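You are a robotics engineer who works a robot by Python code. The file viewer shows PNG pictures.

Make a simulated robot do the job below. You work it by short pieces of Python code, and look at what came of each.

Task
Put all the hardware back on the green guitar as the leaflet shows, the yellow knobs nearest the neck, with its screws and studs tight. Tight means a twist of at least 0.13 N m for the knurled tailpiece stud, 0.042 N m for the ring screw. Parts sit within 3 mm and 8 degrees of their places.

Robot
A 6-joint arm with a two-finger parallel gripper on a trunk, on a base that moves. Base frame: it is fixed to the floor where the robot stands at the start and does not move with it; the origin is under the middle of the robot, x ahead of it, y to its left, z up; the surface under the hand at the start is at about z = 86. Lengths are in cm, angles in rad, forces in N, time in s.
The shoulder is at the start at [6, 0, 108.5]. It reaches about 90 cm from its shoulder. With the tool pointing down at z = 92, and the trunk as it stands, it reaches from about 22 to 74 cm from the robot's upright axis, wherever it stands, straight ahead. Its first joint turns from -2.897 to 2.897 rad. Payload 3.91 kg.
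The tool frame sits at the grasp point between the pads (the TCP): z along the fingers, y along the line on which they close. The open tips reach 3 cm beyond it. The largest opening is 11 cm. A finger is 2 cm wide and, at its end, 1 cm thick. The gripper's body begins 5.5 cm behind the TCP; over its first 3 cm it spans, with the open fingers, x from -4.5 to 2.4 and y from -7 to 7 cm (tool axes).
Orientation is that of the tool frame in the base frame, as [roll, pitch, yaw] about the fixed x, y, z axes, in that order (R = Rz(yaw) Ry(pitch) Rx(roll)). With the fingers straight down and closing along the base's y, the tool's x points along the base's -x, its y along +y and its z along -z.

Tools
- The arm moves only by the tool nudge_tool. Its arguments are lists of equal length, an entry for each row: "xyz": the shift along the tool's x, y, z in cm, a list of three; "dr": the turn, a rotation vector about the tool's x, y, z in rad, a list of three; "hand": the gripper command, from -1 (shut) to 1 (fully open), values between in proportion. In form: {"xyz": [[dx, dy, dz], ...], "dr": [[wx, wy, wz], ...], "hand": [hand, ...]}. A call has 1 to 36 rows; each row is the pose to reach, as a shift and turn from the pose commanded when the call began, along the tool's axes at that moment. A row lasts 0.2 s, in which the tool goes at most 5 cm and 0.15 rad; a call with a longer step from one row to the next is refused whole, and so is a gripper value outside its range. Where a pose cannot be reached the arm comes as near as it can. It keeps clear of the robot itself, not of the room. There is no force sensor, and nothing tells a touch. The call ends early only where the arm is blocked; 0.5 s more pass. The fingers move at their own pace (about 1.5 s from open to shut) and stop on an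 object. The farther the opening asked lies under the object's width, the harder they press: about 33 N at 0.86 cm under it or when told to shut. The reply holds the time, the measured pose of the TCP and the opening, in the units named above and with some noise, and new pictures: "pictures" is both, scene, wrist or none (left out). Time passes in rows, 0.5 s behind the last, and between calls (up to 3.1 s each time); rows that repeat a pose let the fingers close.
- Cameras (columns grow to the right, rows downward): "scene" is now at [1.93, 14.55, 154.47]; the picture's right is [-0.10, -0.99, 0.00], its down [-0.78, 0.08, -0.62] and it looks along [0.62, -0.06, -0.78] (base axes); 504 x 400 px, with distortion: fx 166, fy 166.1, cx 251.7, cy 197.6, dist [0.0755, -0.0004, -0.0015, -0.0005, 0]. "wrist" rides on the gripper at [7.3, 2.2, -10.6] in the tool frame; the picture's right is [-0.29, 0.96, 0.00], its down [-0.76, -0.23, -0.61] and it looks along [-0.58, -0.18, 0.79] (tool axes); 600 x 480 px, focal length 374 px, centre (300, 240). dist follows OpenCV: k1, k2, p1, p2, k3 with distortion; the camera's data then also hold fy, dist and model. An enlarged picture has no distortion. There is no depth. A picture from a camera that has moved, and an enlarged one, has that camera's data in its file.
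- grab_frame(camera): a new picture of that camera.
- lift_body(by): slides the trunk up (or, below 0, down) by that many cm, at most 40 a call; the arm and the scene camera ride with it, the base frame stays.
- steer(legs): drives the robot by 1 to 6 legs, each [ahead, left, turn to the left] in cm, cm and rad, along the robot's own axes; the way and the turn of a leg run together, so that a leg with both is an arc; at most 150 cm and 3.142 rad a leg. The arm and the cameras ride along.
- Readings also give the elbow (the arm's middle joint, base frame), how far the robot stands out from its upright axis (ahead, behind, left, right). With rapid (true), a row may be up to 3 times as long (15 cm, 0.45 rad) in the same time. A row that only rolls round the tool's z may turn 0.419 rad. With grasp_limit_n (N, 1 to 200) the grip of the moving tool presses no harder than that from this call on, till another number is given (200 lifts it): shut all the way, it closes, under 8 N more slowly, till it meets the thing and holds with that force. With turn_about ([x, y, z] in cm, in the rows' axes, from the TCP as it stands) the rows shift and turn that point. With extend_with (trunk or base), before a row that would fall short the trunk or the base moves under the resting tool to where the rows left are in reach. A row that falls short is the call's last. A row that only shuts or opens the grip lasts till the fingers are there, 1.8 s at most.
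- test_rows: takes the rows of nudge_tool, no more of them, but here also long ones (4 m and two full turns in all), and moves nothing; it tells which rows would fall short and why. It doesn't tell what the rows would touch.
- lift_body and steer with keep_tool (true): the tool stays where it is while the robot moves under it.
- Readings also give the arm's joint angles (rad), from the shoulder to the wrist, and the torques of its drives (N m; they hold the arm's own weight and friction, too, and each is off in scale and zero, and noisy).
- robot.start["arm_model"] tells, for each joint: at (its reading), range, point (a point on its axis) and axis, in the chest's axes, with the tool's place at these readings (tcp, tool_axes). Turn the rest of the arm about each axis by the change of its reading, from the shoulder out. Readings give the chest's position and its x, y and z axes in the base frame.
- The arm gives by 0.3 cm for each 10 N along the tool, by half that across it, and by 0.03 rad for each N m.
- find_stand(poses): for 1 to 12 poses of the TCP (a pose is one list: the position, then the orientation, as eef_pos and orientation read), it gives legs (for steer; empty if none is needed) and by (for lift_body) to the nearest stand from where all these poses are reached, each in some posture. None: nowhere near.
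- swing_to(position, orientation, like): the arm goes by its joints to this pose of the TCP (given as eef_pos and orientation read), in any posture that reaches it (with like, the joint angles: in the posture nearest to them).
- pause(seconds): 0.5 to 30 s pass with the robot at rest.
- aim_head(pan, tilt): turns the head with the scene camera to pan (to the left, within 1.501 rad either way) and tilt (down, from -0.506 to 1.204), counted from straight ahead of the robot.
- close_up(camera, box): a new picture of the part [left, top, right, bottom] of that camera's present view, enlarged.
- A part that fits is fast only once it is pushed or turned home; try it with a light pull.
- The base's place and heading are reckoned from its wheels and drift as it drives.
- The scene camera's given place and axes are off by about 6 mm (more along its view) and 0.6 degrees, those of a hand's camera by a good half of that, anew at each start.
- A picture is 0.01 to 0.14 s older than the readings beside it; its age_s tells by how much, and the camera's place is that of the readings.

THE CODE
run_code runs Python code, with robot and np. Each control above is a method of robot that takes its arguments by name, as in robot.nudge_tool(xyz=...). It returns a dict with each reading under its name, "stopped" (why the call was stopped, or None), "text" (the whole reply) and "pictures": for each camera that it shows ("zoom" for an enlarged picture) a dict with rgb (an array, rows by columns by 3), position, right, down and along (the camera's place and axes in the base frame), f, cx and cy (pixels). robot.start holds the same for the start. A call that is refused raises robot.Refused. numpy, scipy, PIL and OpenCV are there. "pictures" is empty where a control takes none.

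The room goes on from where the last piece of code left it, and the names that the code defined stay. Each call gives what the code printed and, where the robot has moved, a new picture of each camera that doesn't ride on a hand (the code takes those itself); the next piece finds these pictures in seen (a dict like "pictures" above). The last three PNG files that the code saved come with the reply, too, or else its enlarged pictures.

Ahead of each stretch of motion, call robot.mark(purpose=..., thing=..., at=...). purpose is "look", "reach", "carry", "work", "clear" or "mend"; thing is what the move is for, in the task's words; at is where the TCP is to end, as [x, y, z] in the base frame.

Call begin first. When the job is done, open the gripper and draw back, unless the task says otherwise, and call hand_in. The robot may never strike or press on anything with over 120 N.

Request:
begin()

```text
The code runs in /workdir/runs/start0.
t: 0.0
eef_pos: [39.64, 4.42, 118.53]
orientation: [3.141, 0.0, -3.141]
grip_width: 10.99
joint angles: [-0.133, 0.098, 0.0, 1.56, 0.0, 1.482, 0.133]
joint torques: [-0.56, -7.1, 0.3, -8.01, 0.03, 0.02, 0.03]
elbow: [6.55, -0.13, 145.19]
trunk travel left (down, up): [-52.5, 6.5]
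robot x, y, heading: [0.29, -0.22, 0.003]
stands out: [44.0, 29.6, 29.6, 29.6]
chest position: [0.03, 0.11, 108.51]
chest axes: [[1.0, 0.0, -0.0003], [0.0, 1.0, -0.0005], [0.0003, 0.0005, 1.0]]
head pan, tilt: [-0.103, 0.899]
at 0 s; pictures: scene
```

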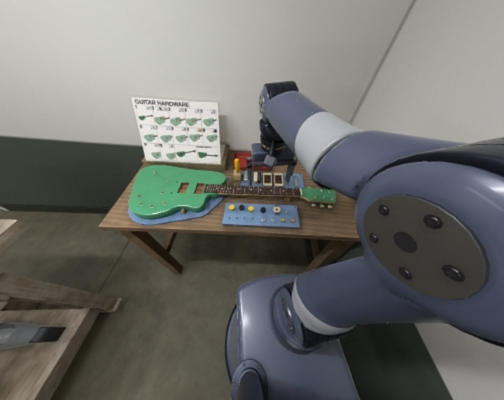

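```python
from PIL import Image
import json
print(robot.start.keys())
print(robot.start['arm_model'])
def save(p,name):
    Image.fromarray(np.asarray(p['rgb']).astype(np.uint8)).save(name)
r=robot.close_up(camera='scene',box=[125,90,235,175]); save(r['pictures']['zoom'],'a.png'); print(r['text'])
print({k:v for k,v in r['pictures']['zoom'].items() if k!='rgb'}, r['pictures']['zoom']['rgb'].shape)
r=robot.close_up(camera='scene',box=[210,145,340,240]); save(r['pictures']['zoom'],'b.png')
r=robot.grab_frame(camera='wrist'); save(r['pictures']['wrist'],'c.png')
print({k:v for k,v in r['pictures']['wrist'].items() if k!='rgb'})
```

```text
dict_keys(['stopped', 'text', 't', 'eef_pos', 'orientation', 'grip_width', 'joint angles', 'joint torques', 'elbow', 'trunk travel left (down, up)', 'robot x, y, heading', 'stands out', 'chest position', 'chest axes', 'head pan, tilt', 'pictures', 'arm_model'])
{'at': [-0.13282, 0.09826, 0.0, 1.5612, -0.00017, 1.48231, 0.13299], 'range': [[-2.86234, 2.86234], [-1.46608, 2.05949], [0.0, 0.0], [0.03491, 2.6529], [-2.86234, 2.86234], [-2.00713, 2.00713], [-3.00197, 3.00197]], 'point': [[5.98, -0.05, -16.55], [5.97, -0.06, 0.02], [7.03, 0.08, 10.89], [6.54, 0.0, 36.54], [16.9, 1.39, 32.6], [39.46, 4.4, 30.59], [39.46, 4.41, 23.59]], 'axis': [[0.0003, 0.0005, -1.0], [-0.1324, 0.9912, 0.0005], [0.0, 0.0, 0.0], [-0.1324, 0.9912, 0.0005], [0.9873, 0.132, -0.0882], [-0.1325, 0.9912, 0.0004], [0.0002, 0.0004, -1.0]], 'slides': [False, False, False, False, False, False, False], 'tcp': [39.46, 4.41, 10.09], 'tool_axes': [[-1.0, 0.0001, -0.0002], [0.0001, 1.0, 0.0004], [0.0002, 0.0004, -1.0]]}
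4.79 times; it has an f, cx and cy of its own
{'position': array([  1.93,  14.55, 154.47]), 'right': array([-1.028e-01, -9.947e-01,  5.000e-04]), 'down': array([-0.7782,  0.0801, -0.6229]), 'along': array([ 0.6196, -0.0645, -0.7823]), 'f': 794.8, 'cx': 581.3, 'cy': 498.3, 'age_s': 0.03} (396, 504, 3)
{'position': array([ 32.14,   6.76, 129.  ]), 'right': array([ 2.886e-01,  9.574e-01, -3.000e-04]), 'down': array([ 0.7607, -0.2291,  0.6073]), 'along': array([ 0.5814, -0.1755, -0.7945]), 'f': 374.4, 'cx': 300.0, 'cy': 240.0, 'age_s': 0.036}
at 0 s; pictures: a.png, b.png, c.png
```

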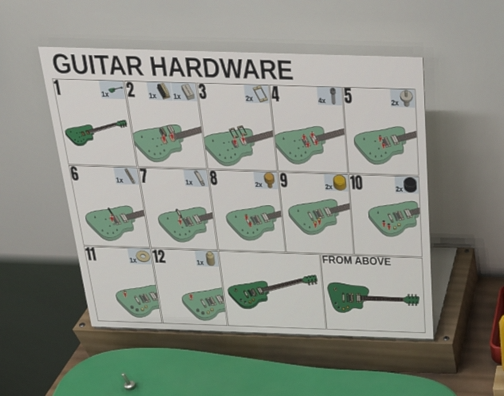

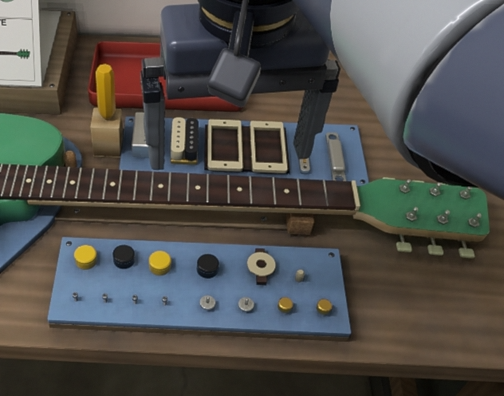

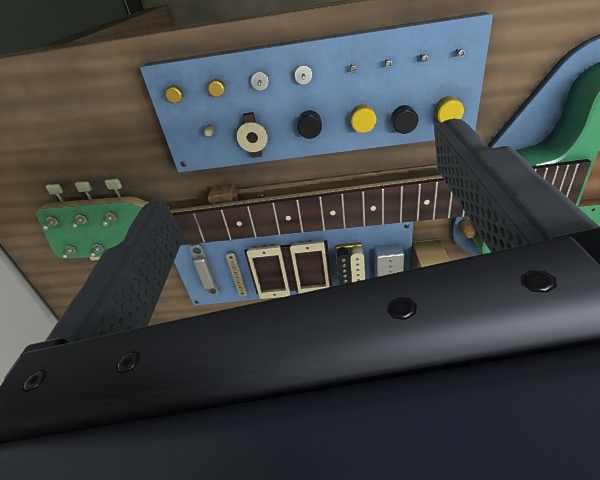

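```python
def zoom(cam,box,name,up=2):
    r=robot.close_up(camera=cam,box=box); p=r['pictures']['zoom']
    im=Image.fromarray(np.asarray(p['rgb']).astype(np.uint8))
    if up!=1: im=im.resize((int(im.width*up),int(im.height*up)),Image.LANCZOS)
    im.save(name); print(r['text'])
    return p
p1=zoom('scene',[133,100,183,140],'a.png')
p2=zoom('scene',[173,100,223,140],'b.png')
p3=zoom('scene',[137,128,187,168],'c.png')
```

```text
10.17 times; it has an f, cx and cy of its own
10.21 times; it has an f, cx and cy of its own
10.05 times; it has an f, cx and cy of its own
at 0 s; pictures: a.png, b.png, c.png
```

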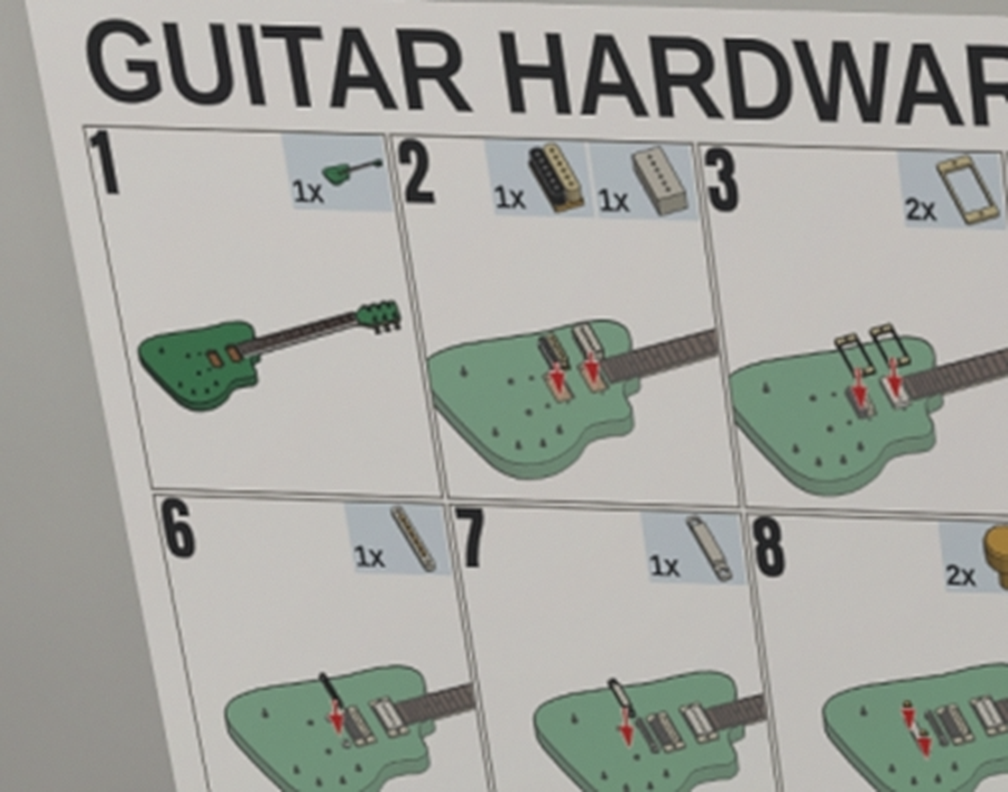

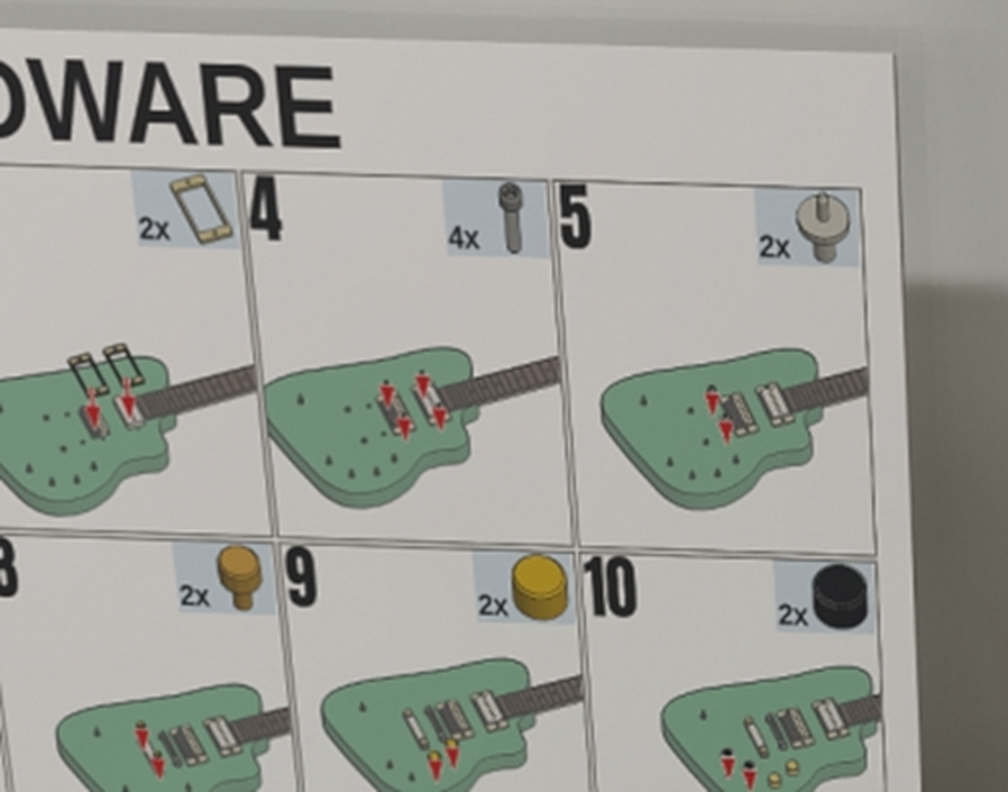

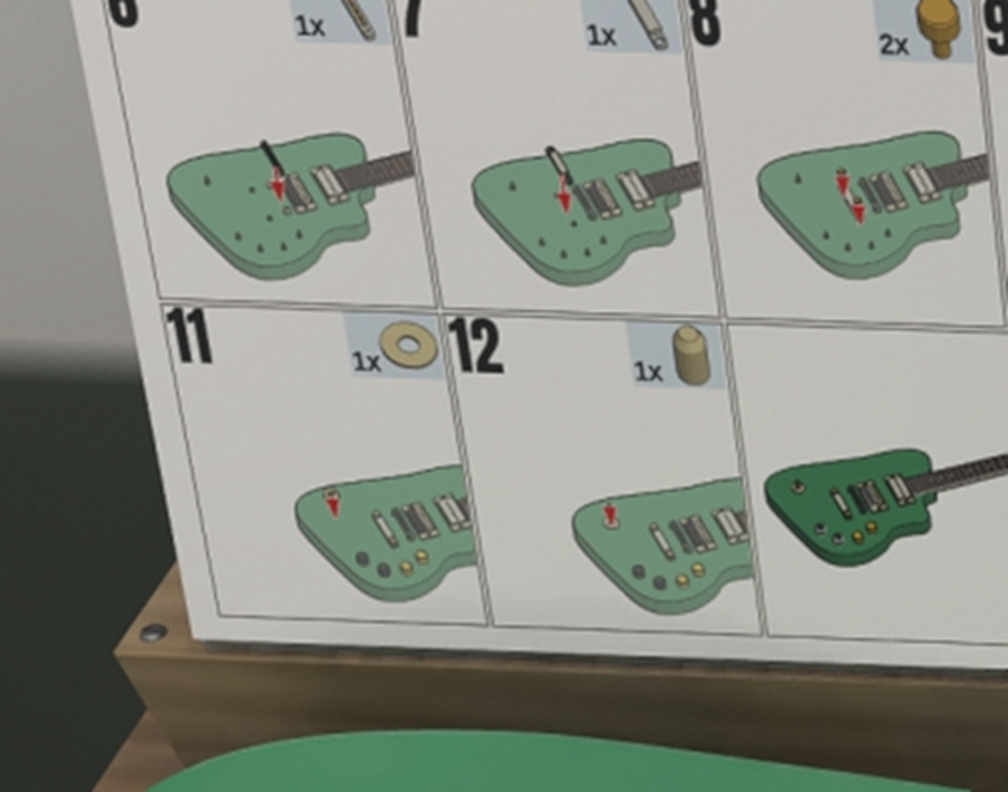

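```python
p4=zoom('scene',[173,128,223,168],'a.png')
p5=zoom('scene',[125,158,210,226],'b.png')
p6=zoom('scene',[172,168,242,224],'c.png')
```

```text
10.03 times; it has an f, cx and cy of its own
5.87 times; it has an f, cx and cy of its own
7.08 times; it has an f, cx and cy of its own
at 0 s; pictures: a.png, b.png, c.png
```

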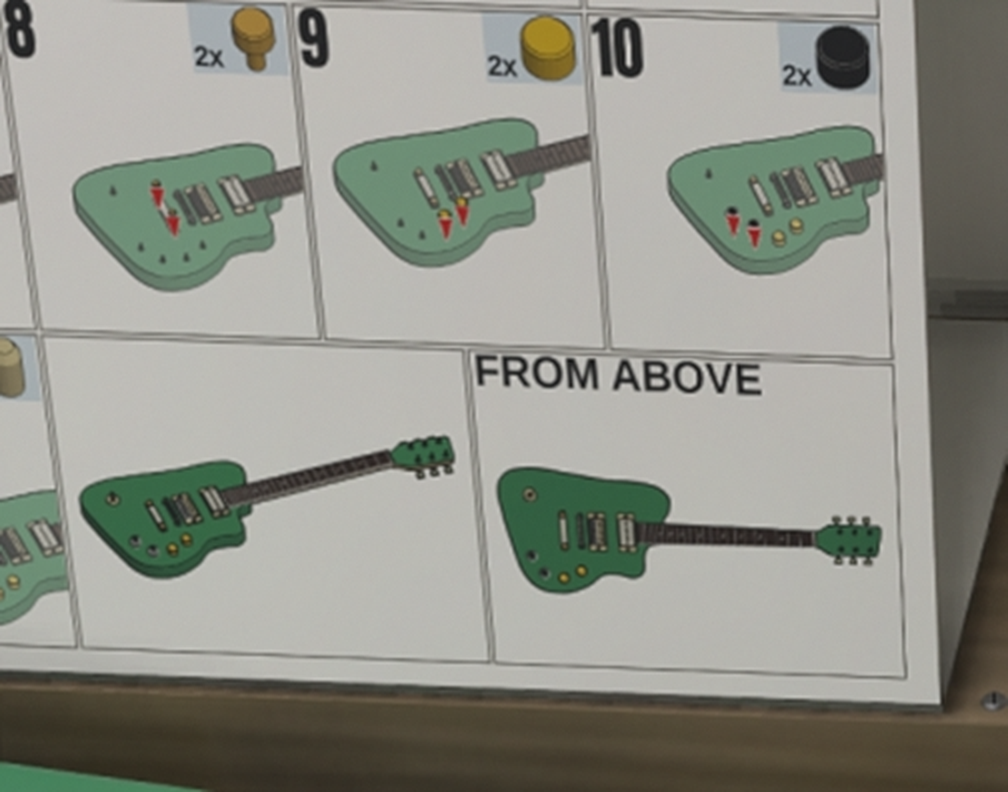

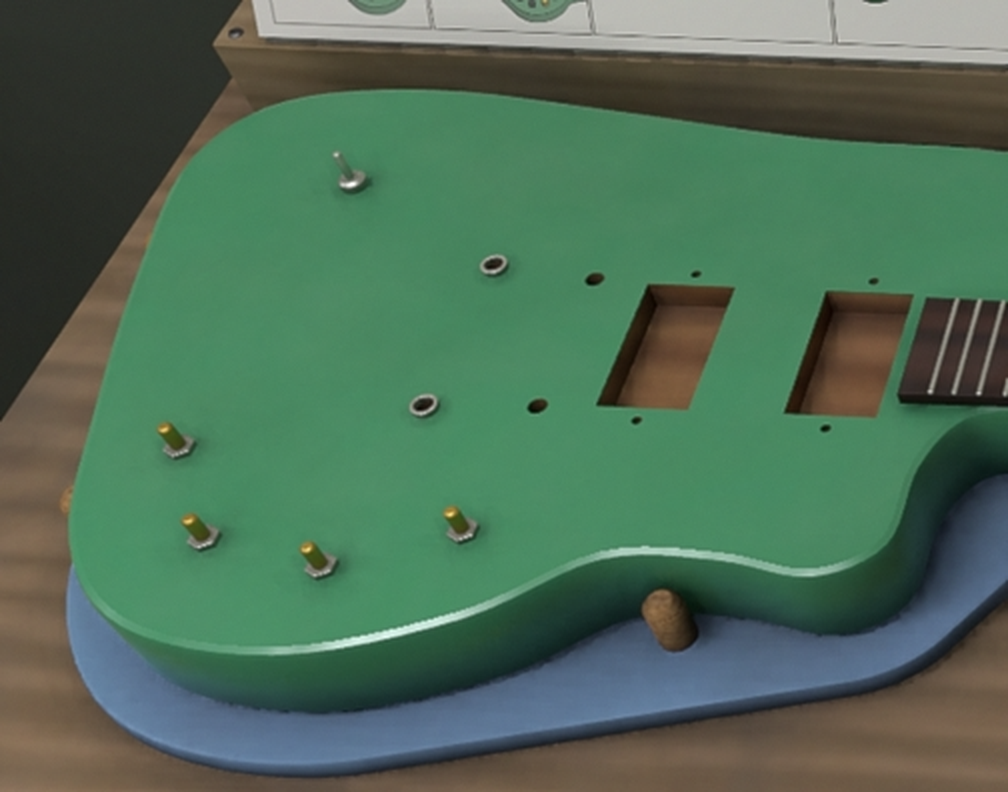

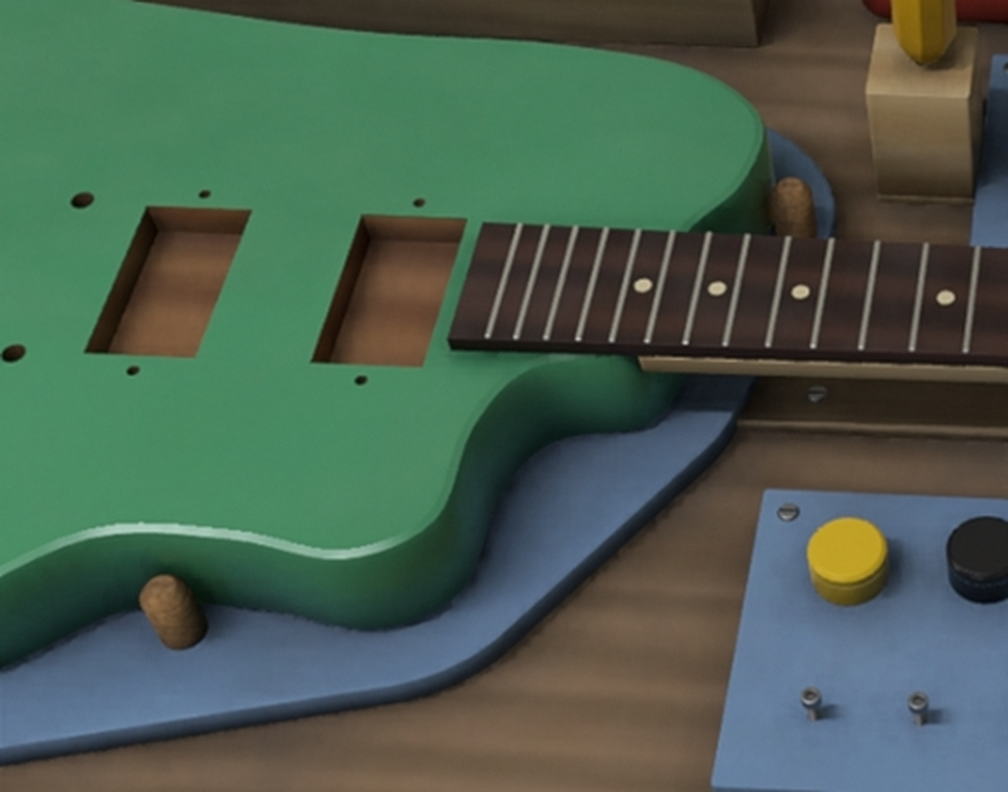

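```python
p7=zoom('scene',[226,150,286,198],'a.png')
p8=zoom('scene',[256,156,316,204],'b.png')
p9=zoom('scene',[218,180,302,246],'c.png')
```

```text
8.30 times; it has an f, cx and cy of its own
8.29 times; it has an f, cx and cy of its own
6.02 times; it has an f, cx and cy of its own
at 0 s; pictures: a.png, b.png, c.png
```

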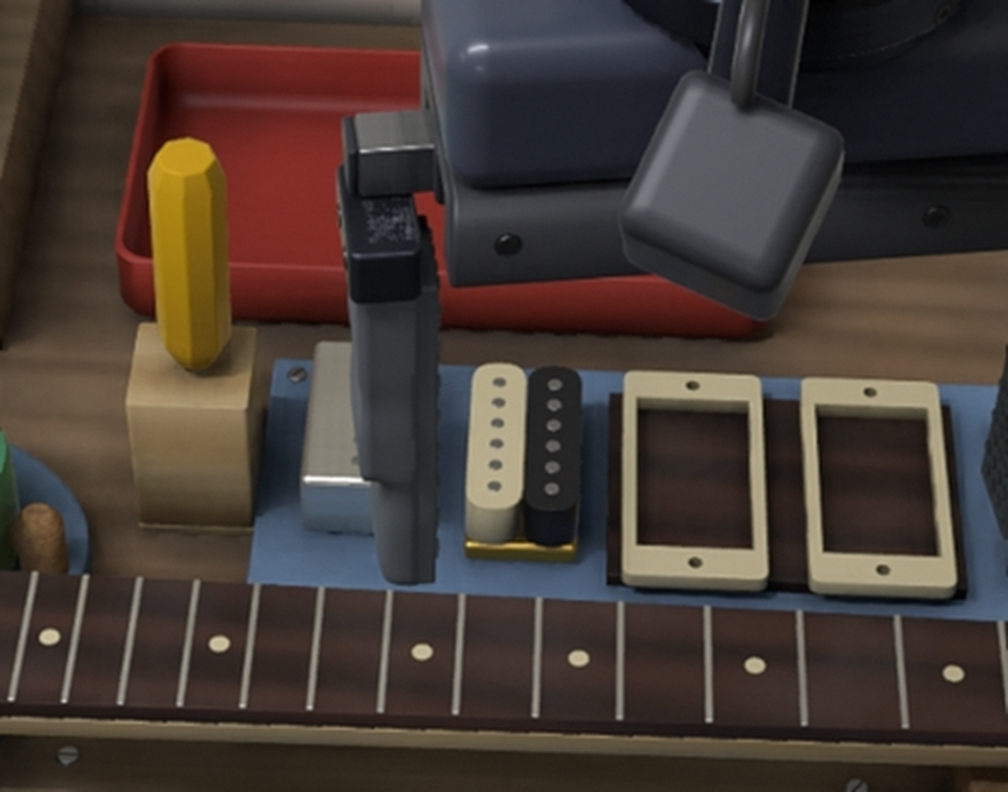

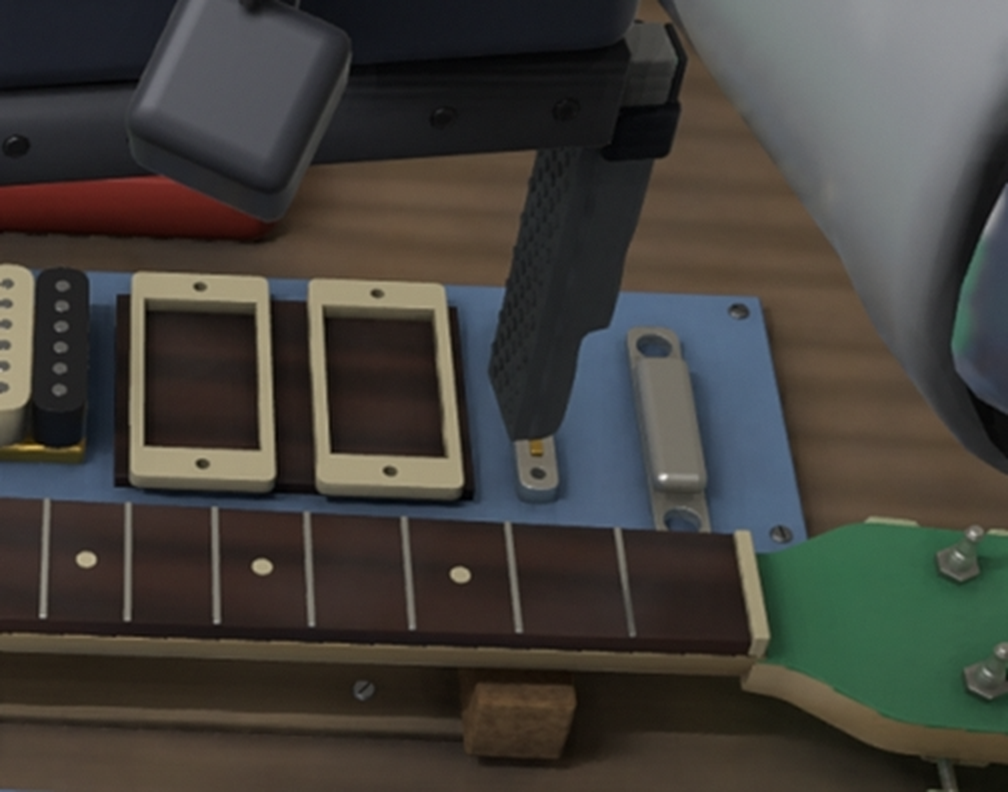

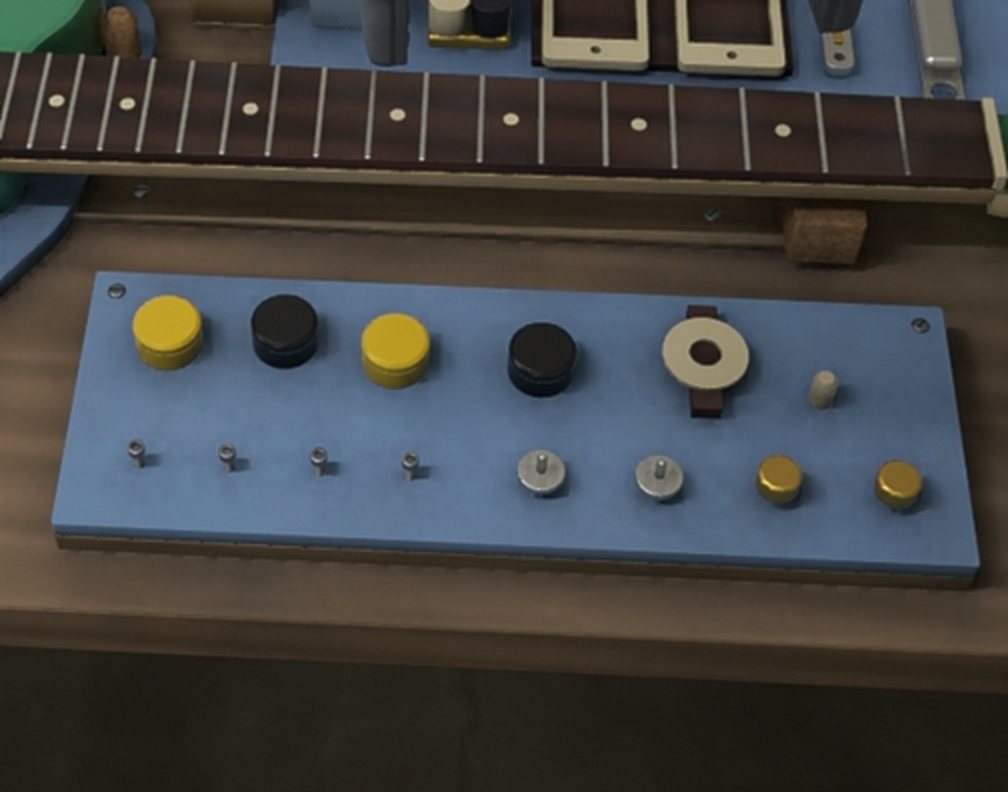

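```python
w1=zoom('wrist',[150,55,330,199],'a.png',1.6)
w2=zoom('wrist',[320,20,480,148],'b.png',1.6)
w3=zoom('wrist',[180,190,340,318],'c.png',1.6)
```

```text
3.33 times; it has an f, cx and cy of its own
3.75 times; it has an f, cx and cy of its own
3.75 times; it has an f, cx and cy of its own
at 0 s; pictures: a.png, b.png, c.png
```

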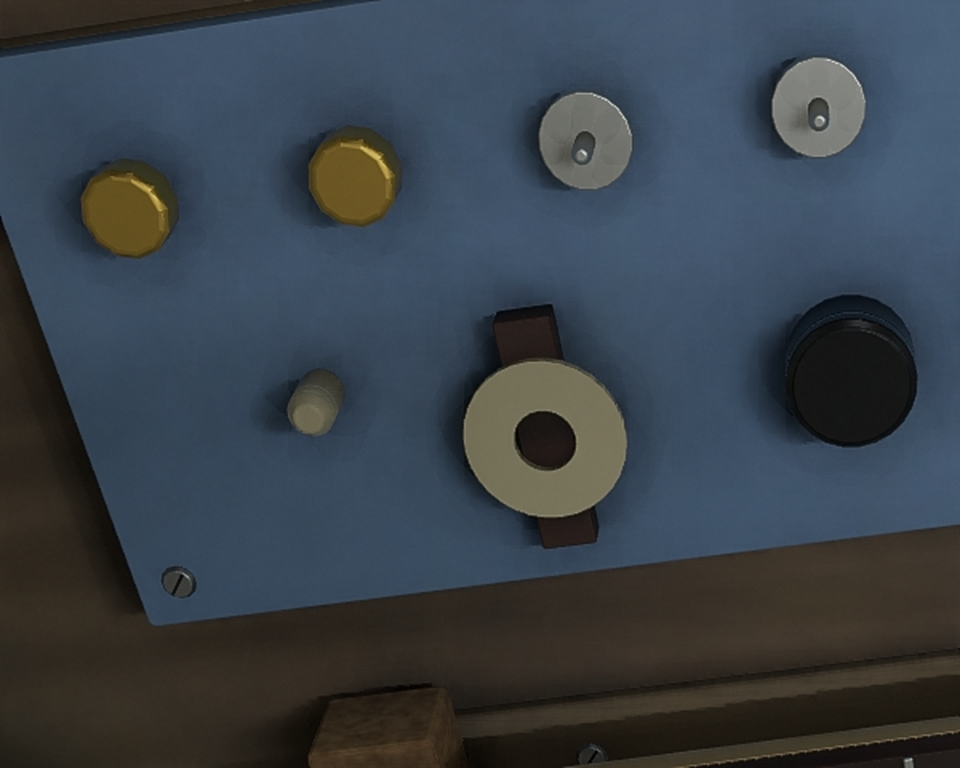

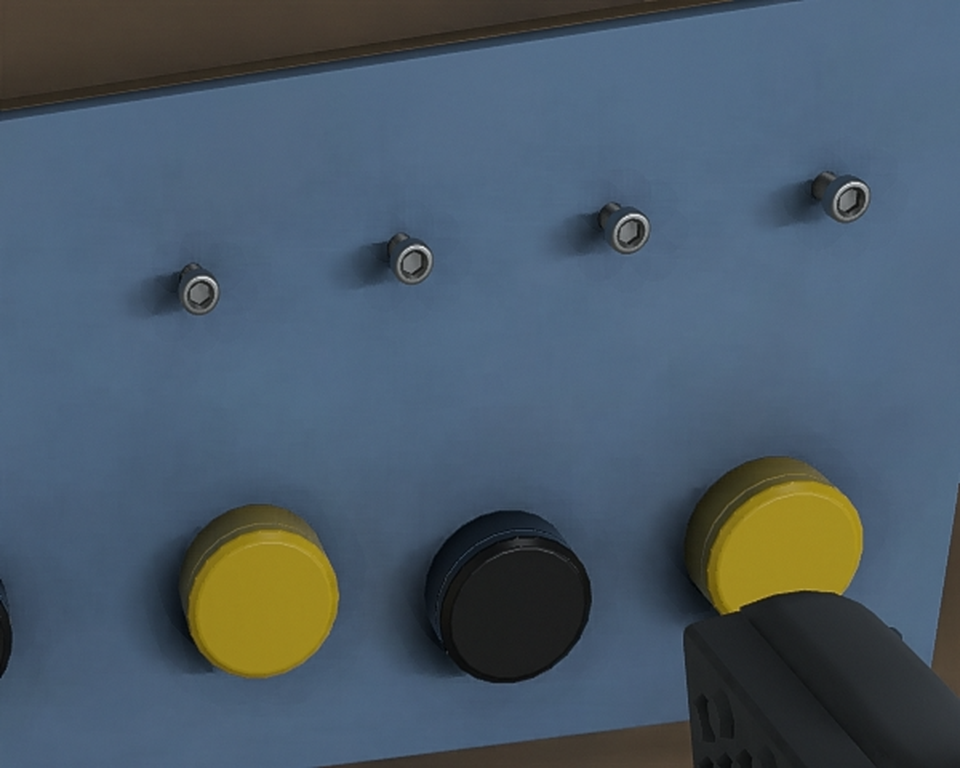

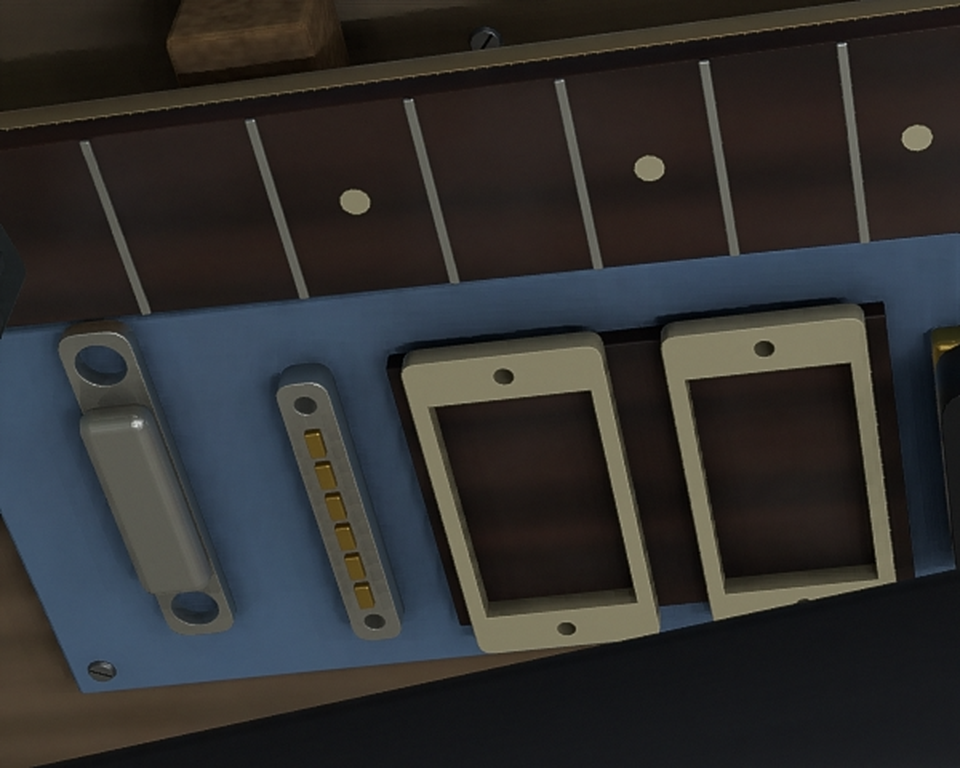

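```python
import time, cv2
from scipy.spatial.transform import Rotation as Rot
from scipy.optimize import least_squares
np.set_printoptions(precision=3,suppress=True,linewidth=150)
def ray(p,u,v,up=1):
    u/=up; v/=up
    d=np.array(p['along'])+np.array(p['right'])*(u-p['cx'])/p['f']+np.array(p['down'])*(v-p['cy'])/p['f']
    return np.array(p['position'],float), d/np.linalg.norm(d)
def onz(p,u,v,z,up=1):
    o,d=ray(p,u,v,up); return o+d*(z-o[2])/d[2]
def tri(rays):
    A=np.zeros((3,3));b=np.zeros(3)
    for o,d in rays:
        M=np.eye(3)-np.outer(d,d);A+=M;b+=M@o
    X=np.linalg.solve(A,b)
    return X,[round(float(np.linalg.norm(np.cross(X-o,d))),3) for o,d in rays]
def proj(p,X):
    v=np.array(X,float)-np.array(p['position']); z=v@np.array(p['along'])
    return np.array([p['cx']+p['f']*(v@np.array(p['right']))/z,p['cy']+p['f']*(v@np.array(p['down']))/z])
pairs={'stud2':((p9,899,478,2),(w1,124,214,1.6)),'stud1':((p9,779,473,2),(w1,352,181,1.6)),
'washer':((p9,705,352,2),(w1,545,439,1.6)),'mat screw':((p9,920,325,2),(w1,179,582,1.6)),
'blk2':((p9,542,350,2),(w1,852,385,1.6)),'scr1':((p9,136,446,2),(w2,850,200,1.6)),'scr4':((p9,410,459,2),(w2,200,295,1.6)),
'yel2':((p9,396,341,2),(w2,264,604,1.6)),'ring1near':((p8,203,464,2),(w3,764,349,1.6)),'ring2near':((p8,390,471,2),(w3,504,377,1.6)),'ring2far':((p8,377,293,2),(w3,567,629,1.6)),
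'mat2screw':((p8,738,311,2),(w3,102,671,1.6)),'dot':((p8,460,575,2),(w3,355,202,1.6)),'tailfar':((p8,654,346,2),(w3,195,606,1.6))}
for k,(a,b) in pairs.items(): print(k,*tri([ray(*a),ray(*b)]))
for k,uv in dict(sw=(351,183),b1=(494,265),b2=(424,405),h1=(595,279),h2=(538,406),s1=(696,274),s2=(636,420),s3=(873,281),s4=(825,428),k1=(177,447),k2=(202,539),k3=(319,567),k4=(461,531)).items():
    print(k,onz(p5,*uv,91,2))
```

```text
stud2 [39.481 -8.841 88.51 ] [0.529, 0.529]
stud1 [40.369 -4.455 88.005] [0.512, 0.512]
washer [46.715 -2.925 87.211] [0.515, 0.515]
mat screw [ 47.176 -11.934  87.505] [0.569, 0.569]
blk2 [47.954  3.625 86.284] [0.439, 0.439]
scr1 [45.009 20.672 86.212] [0.204, 0.204]
scr4 [43.248  9.7   86.289] [0.353, 0.353]
yel2 [49.215  9.71  85.911] [0.309, 0.309]
ring1near [68.749 -2.49  81.656] [0.548, 0.548]
ring2near [62.985 -7.413 87.361] [0.634, 0.634]
ring2far [65.36  -6.501 93.511] [0.609, 0.609]
mat2screw [ 65.735 -18.816  91.146] [0.505, 0.505]
dot [54.712 -7.268 91.562] [0.589, 0.589]
tailfar [ 64.299 -15.625  91.243] [0.519, 0.519]
sw [74.003 59.359 91.   ]
b1 [67.839 51.602 91.   ]
b2 [59.657 52.875 91.   ]
h1 [66.48  46.914 91.   ]
h2 [59.104 48.042 91.   ]
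s1 [66.332 42.448 91.   ]
s2 [57.887 43.775 91.   ]
s3 [65.077 34.489 91.   ]
s4 [56.625 35.785 91.   ]
k1 [58.353 62.622 91.   ]
k2 [53.314 60.169 91.   ]
k3 [51.406 55.124 91.   ]
k4 [52.657 49.88  91.   ]
at 0 s; pictures: none, as the robot has not moved
```

```python
pa=zoom('scene',[0,150,315,400],'a.png')
pb=zoom('scene',[90,140,380,370],'b.png')
print({k:v for k,v in pa.items() if k!='rgb'})
```

```text
1.71 times; it has an f, cx and cy of its own
1.81 times; it has an f, cx and cy of its own
{'position': array([  1.93,  14.55, 154.47]), 'right': array([-0.103, -0.995,  0.001]), 'down': array([-0.778,  0.08 , -0.623]), 'along': array([ 0.62 , -0.065, -0.782]), 'f': 284.0, 'cx': 387.5, 'cy': 79.8, 'age_s': 0.03}
at 0 s; pictures: a.png, b.png
```

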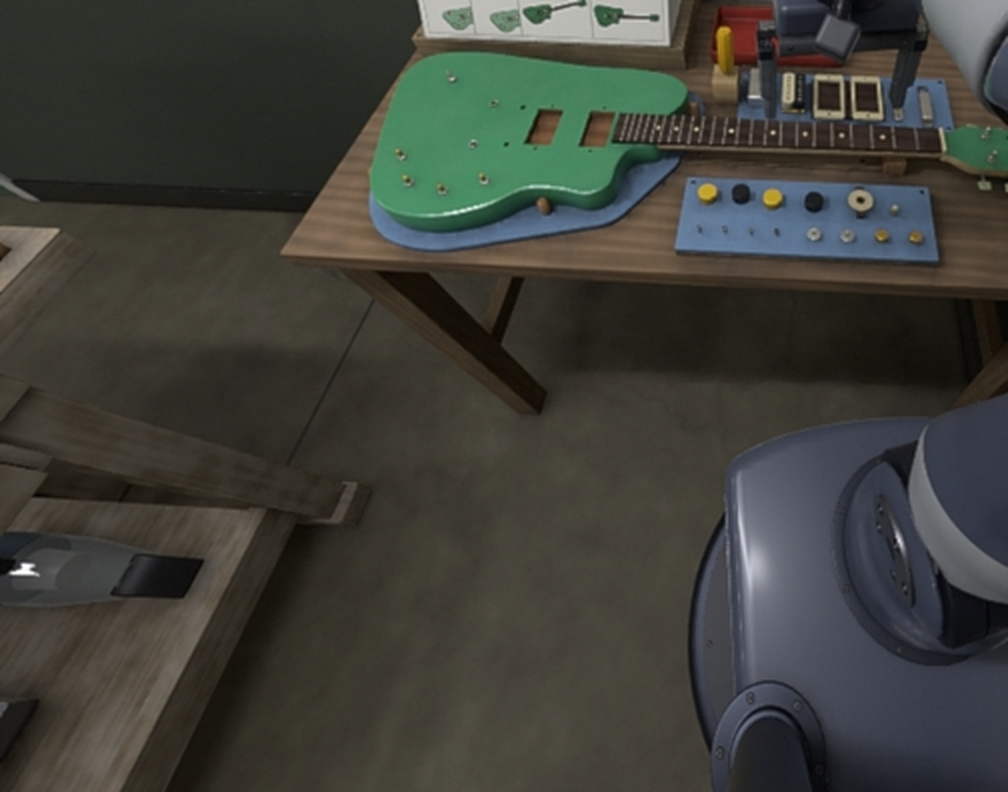

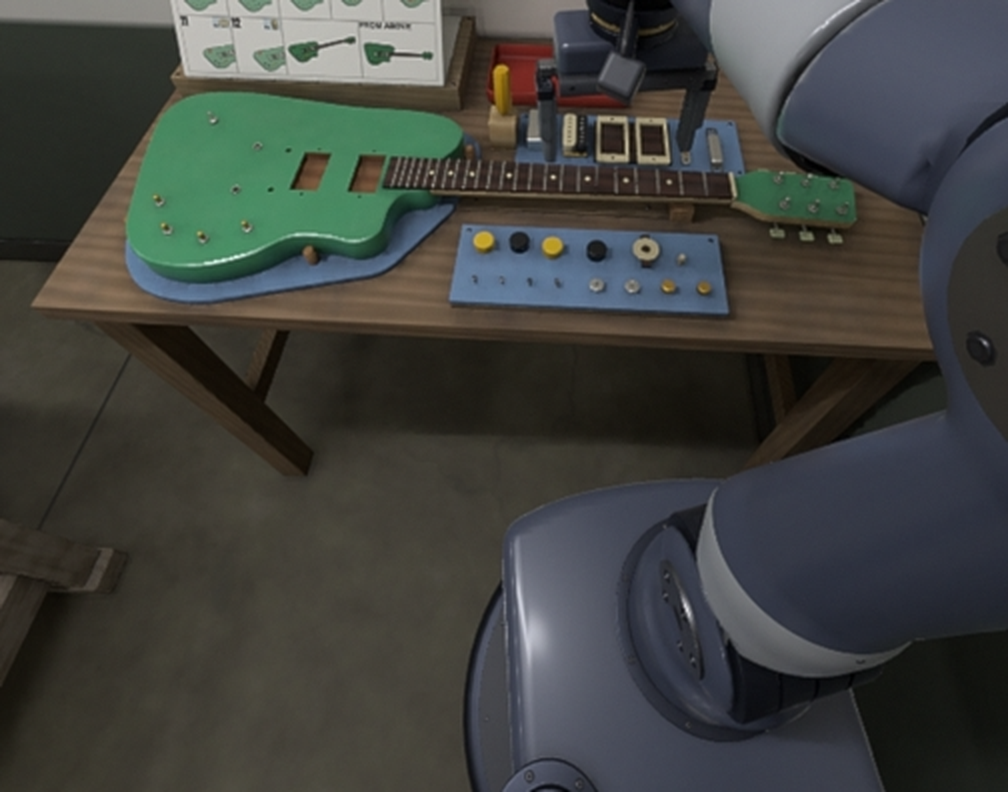

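```python
print('table corner',onz(pb,32,306,85,2),onz(pb,930,350,85,2))
print('leg foot',onz(pb,305,476,0,2),onz(pb,283,474,0,2))
print('shelf foot',onz(pa,360,525,0,2),onz(pa,372,487,0,2), onz(pa,300,520,10,2),onz(pa,165,790,10,2), onz(pa,60,228,85,2))
print('chest', [onz(pb,u,v,z,2) for u,v,z in [(510,530,92),(600,485,92),(700,478,92),(510,530,88),(700,478,88)]])
print('leaflet',onz(pb,183,75,90,2),onz(pb,443,86,90,2),onz(pb,173,78,90,2))
print('driver',onz(p7,195,350,92,2),onz(p7,195,520,85,2))
print('pick',onz(p7,520,430,89,2),onz(p7,350,410,89,2))
yaw=-0.156
def ori(y): return [np.pi,0,np.pi+y]
poses=[[74,59.4,94]+ori(yaw),[58.3,62.6,94]+ori(yaw),[63,-16,89]+ori(yaw),[41,-10,89]+ori(yaw),[66.3,42.4,108]+ori(yaw),[70,18,110]+ori(yaw),[45,21,89]+ori(yaw),[74,59.4,102]+ori(yaw),[63,-16,102]+ori(yaw)]
r=robot.find_stand(poses=poses);print(r['text'])
```

```text
table corner [47.368 78.372 85.   ] [ 29.485 -35.044  85.   ]
leg foot [47.472 70.613  0.   ] [48.485 75.984  0.   ]
shelf foot [ 27.264 107.723   0.   ] [ 34.94  107.556   0.   ] [ 27.906 114.893  10.   ] [-11.172 121.631  10.   ] [ 54.991 111.497  85.   ]
chest [array([13.568, 17.551, 92.   ]), array([16.573,  8.654, 92.   ]), array([16.202, -1.151, 92.   ]), array([14.313, 17.744, 88.   ]), array([17.116, -2.156, 88.   ])]
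leaflet [86.9   67.742 90.   ] [79.711 24.872 90.   ] [86.277 69.166 90.   ]
driver [70.516 15.335 92.   ] [69.533 15.851 85.   ]
pick [68.73   4.635 89.   ] [70.284 10.273 89.   ]
legs: [[15.0, 22.5, 0.0]]
by: 0.0
at 0 s; pictures: scene
```

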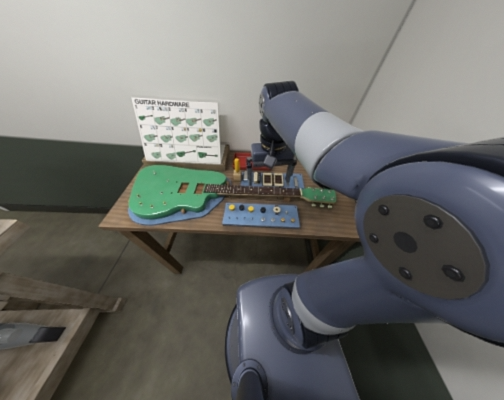

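```python
for i in range(5):
    r=robot.grab_frame(camera='wrist'); p=r['pictures']['wrist']
    print({k:v for k,v in r.items() if k not in('pictures',)}, p['position'],p['along'],p['right'],p['f'])
for w in (w1,w2,w3): print(repr(w['position']),w['along'],w['f'],w['cx'],w['cy'],w['rgb'].shape)
print(robot.start['pictures'].keys(), {k:v for k,v in robot.start['pictures']['scene'].items() if k!='rgb'})
r=robot.test_rows(xyz=[[0,0,0]],dr=[[0,0,0]],hand=[1]); print(r)
print([m for m in dir(robot) if not m.startswith('_')])
```

```text
{'stopped': None, 'text': 'taken', 'taken': ''} [ 32.14   6.76 129.  ] [ 0.581 -0.175 -0.794] [ 0.289  0.957 -0.   ] 374.4
{'stopped': None, 'text': 'taken', 'taken': ''} [ 32.14   6.76 129.  ] [ 0.581 -0.175 -0.794] [ 0.289  0.957 -0.   ] 374.4
{'stopped': None, 'text': 'taken', 'taken': ''} [ 32.14   6.76 129.  ] [ 0.581 -0.175 -0.794] [ 0.289  0.957 -0.   ] 374.4
{'stopped': None, 'text': 'taken', 'taken': ''} [ 32.14   6.76 129.  ] [ 0.581 -0.175 -0.794] [ 0.289  0.957 -0.   ] 374.4
{'stopped': None, 'text': 'taken', 'taken': ''} [ 32.14   6.76 129.  ] [ 0.581 -0.175 -0.794] [ 0.289  0.957 -0.   ] 374.4
array([ 32.14,   6.76, 129.  ]) [ 0.581 -0.175 -0.794] 1247.9 500.0 616.7 (480, 600, 3)
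array([ 32.14,   6.76, 129.  ]) [ 0.581 -0.175 -0.794] 1403.9 -75.0 825.0 (480, 600, 3)
array([ 32.14,   6.76, 129.  ]) [ 0.581 -0.175 -0.794] 1403.9 450.0 187.5 (480, 600, 3)
dict_keys(['scene', 'wrist']) {'position': array([  1.93,  14.55, 154.47]), 'right': array([-0.103, -0.995,  0.001]), 'down': array([-0.778,  0.08 , -0.623]), 'along': array([ 0.62 , -0.065, -0.782]), 'f': 166.0, 'cx': 251.7, 'cy': 197.6, 'fy': 166.1, 'dist': array([ 0.075, -0.   , -0.002, -0.001,  0.   ]), 'model': 'radial', 'age_s': 0.03}
{'stopped': None, 'text': 'every row is in reach', 'every row is in reach': '', 'pictures': {}}
['Refused', 'start']
at 0 s; pictures: scene
```

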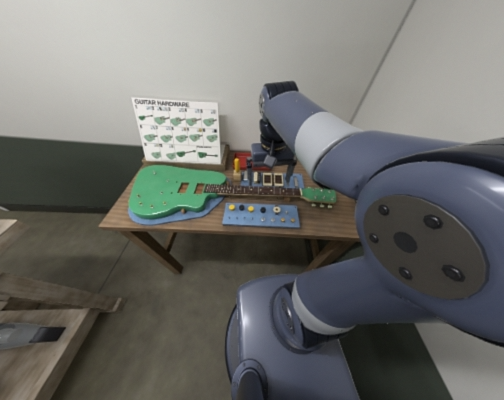

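```python
robot.mark(purpose='reach',thing='guitar hardware (stand at the bench)',at=[53.8,25.2,118.5])
r=robot.steer(legs=[[11.85,28.0,-0.156]]); print(r['text'])
last=r
g=robot.grab_frame(camera='wrist')['pictures']['wrist']; save(g,'c.png')
print({k:v for k,v in g.items() if k!='rgb'})
```

```text
t: 2.3
eef_pos: [53.9, 25.98, 118.52]
orientation: [-3.14, 0.001, 2.988]
grip_width: 10.99
joint angles: [-0.134, 0.098, 0.0, 1.562, 0.0, 1.482, 0.134]
joint torques: [-0.78, -6.92, 0.36, -7.98, 0.02, -0.03, 0.05]
elbow: [20.66, 26.64, 144.97]
trunk travel left (down, up): [-52.5, 6.5]
robot x, y, heading: [14.19, 27.43, -0.155]
stands out: [44.0, 29.6, 29.6, 29.6]
chest position: [14.17, 27.39, 108.52]
chest axes: [[0.9882, -0.1534, -0.0002], [0.1534, 0.9882, -0.0005], [0.0003, 0.0005, 1.0]]
head pan, tilt: [-0.103, 0.899]
{'position': array([ 46.95,  29.09, 129.11]), 'right': array([ 0.432,  0.902, -0.   ]), 'down': array([ 0.717, -0.343,  0.607]), 'along': array([ 0.548, -0.263, -0.794]), 'f': 374.4, 'cx': 300.0, 'cy': 240.0, 'age_s': 0.045}
at 2 s; pictures: scene, c.png
```

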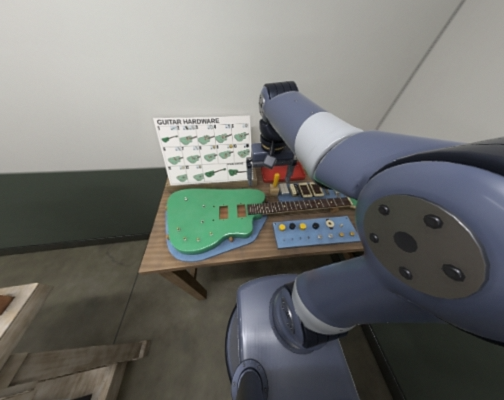

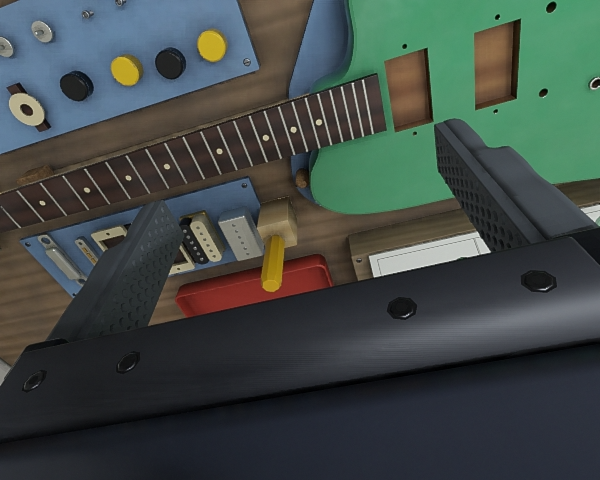

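```python
t0=time.time()
zoom('scene',[170,121,200,153],'a.png',2)
zoom('scene',[198,160,250,186],'b.png',2)
zoom('scene',[205,160,255,200],'c.png',2)
print(time.time()-t0)
```

```text
12.67 times; it has an f, cx and cy of its own
9.78 times; it has an f, cx and cy of its own
9.94 times; it has an f, cx and cy of its own
4.215012550354004
at 2 s; pictures: a.png, b.png, c.png
```

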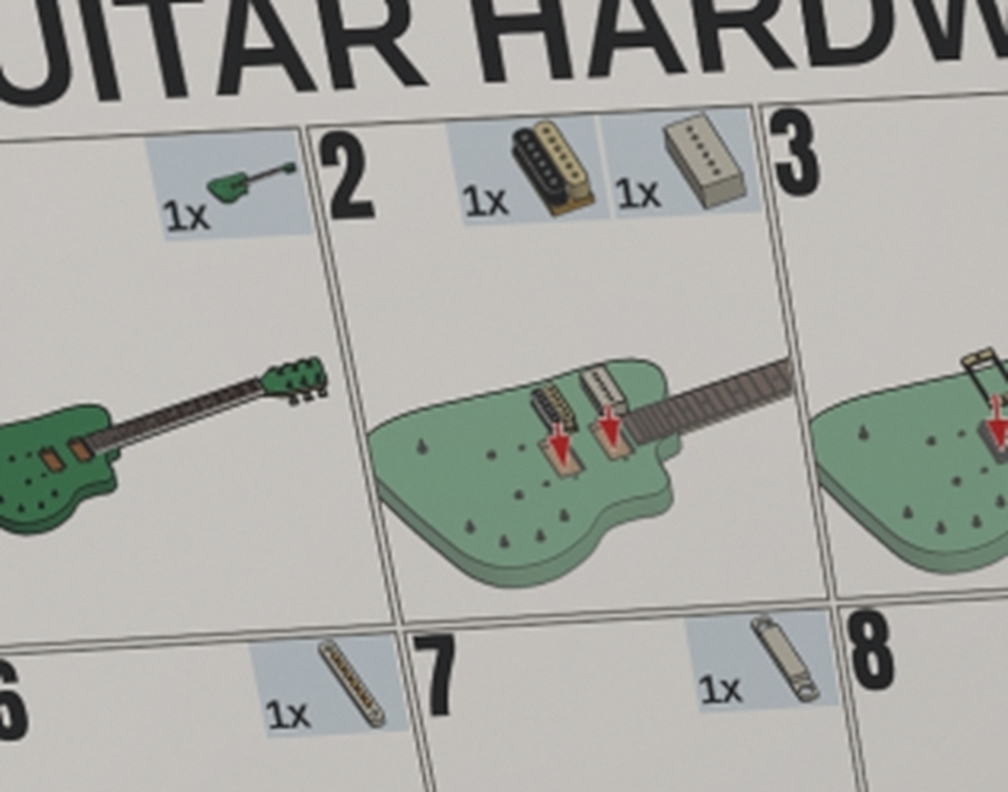

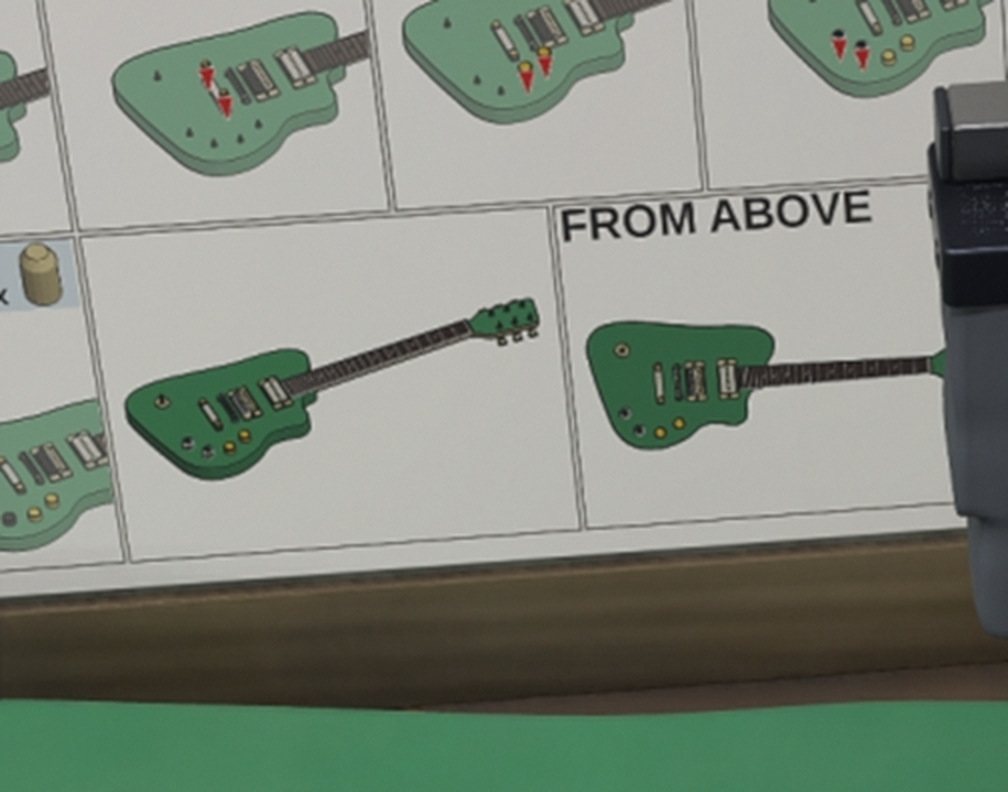

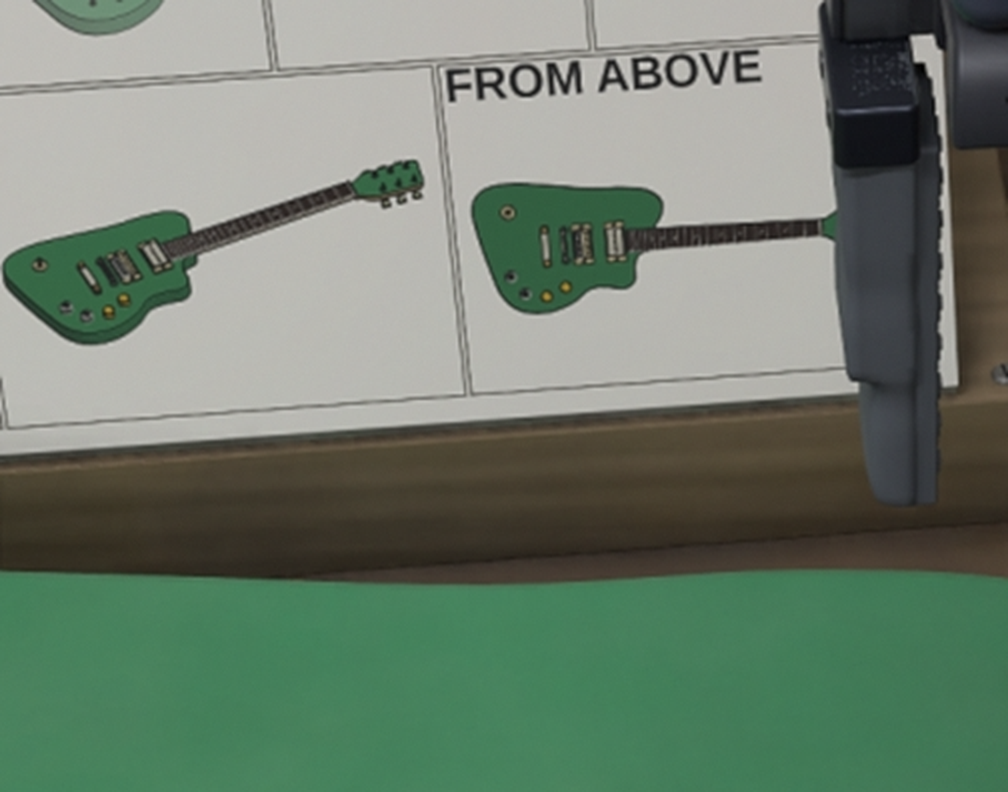

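```python
import pickle,os
from PIL import ImageDraw, ImageFont
from scipy import ndimage as ndi
V={}
def mosaic(name,k=4,box=(0,0,600,360)):
    tw,th=600//k,480//k
    x0,y0,x1,y1=box
    nx=int(np.ceil((x1-x0)/tw)); ny=int(np.ceil((y1-y0)/th))
    x0=min(x0,600-nx*tw); y0=min(y0,480-ny*th)
    M=np.zeros((ny*480,nx*600,3),np.uint8)
    for j in range(ny):
        for i in range(nx):
            p=robot.close_up(camera='wrist',box=[x0+i*tw,y0+j*th,x0+(i+1)*tw,y0+(j+1)*th])['pictures']['zoom']
            M[j*480:(j+1)*480,i*600:(i+1)*600]=p['rgb']
            if i==0 and j==0: P={kk:vv for kk,vv in p.items() if kk!='rgb'}
    P['rgb']=M; P['read']={kk:vv for kk,vv in last.items() if kk not in('pictures','text')}
    P['cmd']=None if 'CMD' not in globals() else CMD.copy()
    V[name]=P
    return P
def szoom(name,box):
    p=robot.close_up(camera='scene',box=box)['pictures']['zoom']; V[name]=p; return p
try: FONT=ImageFont.load_default(size=14)
except: FONT=ImageFont.load_default()
def show(p,box=None,name='a.png',W=1000,marks=None,gain=1.0,grid=True):
    im=Image.fromarray(np.clip(np.asarray(p['rgb']).astype(float)*gain,0,255).astype(np.uint8))
    if box is None: box=(0,0,im.width,im.height)
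    x0,y0,x1,y1=[int(b) for b in box]; s=W/(x1-x0)
    im=im.crop((x0,y0,x1,y1)).resize((W,int(round((y1-y0)*s))),Image.LANCZOS)
    d=ImageDraw.Draw(im)
    if grid:
        st=[t for t in (5,10,20,50,100,200,500) if t*s>=70][0]
        for x in range((x0//st+1)*st,x1,st): d.line([((x-x0)*s,0),((x-x0)*s,10)],fill=(255,255,0)); d.text(((x-x0)*s+2,8),str(x),fill=(255,255,0),font=FONT)
        for y in range((y0//st+1)*st,y1,st): d.line([(0,(y-y0)*s),(10,(y-y0)*s)],fill=(255,255,0)); d.text((12,(y-y0)*s-7),str(y),fill=(255,255,0),font=FONT)
    for k,m in (marks or {}).items():
        m=np.array(m,float)
        if m.ndim==2:
            d.line([((u-x0)*s,(v-y0)*s) for u,v in m],fill=(255,0,255),width=1)
        else:
            u,v=(m[0]-x0)*s,(m[1]-y0)*s
            d.line([(u-6,v),(u+6,v)],fill=(255,0,0)); d.line([(u,v-6),(u,v+6)],fill=(255,0,0)); d.text((u+6,v+4),str(k),fill=(255,80,80),font=FONT)
    im.save(name)
t0=time.time()
P=mosaic('A'); print(time.time()-t0,P['f'],P['cx'],P['cy'])
show(P,(0,600,1400,1300),'a.png',1400,gain=1.3)
show(P,(1400,0,2400,700),'b.png',1000)
q=szoom('sA',[262,162,336,220]); show(q,None,'c.png',1008)
```

```text
9.194016456604004 1497.5 1200.0 960.0
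at 2 s; pictures: a.png, b.png, c.png
```

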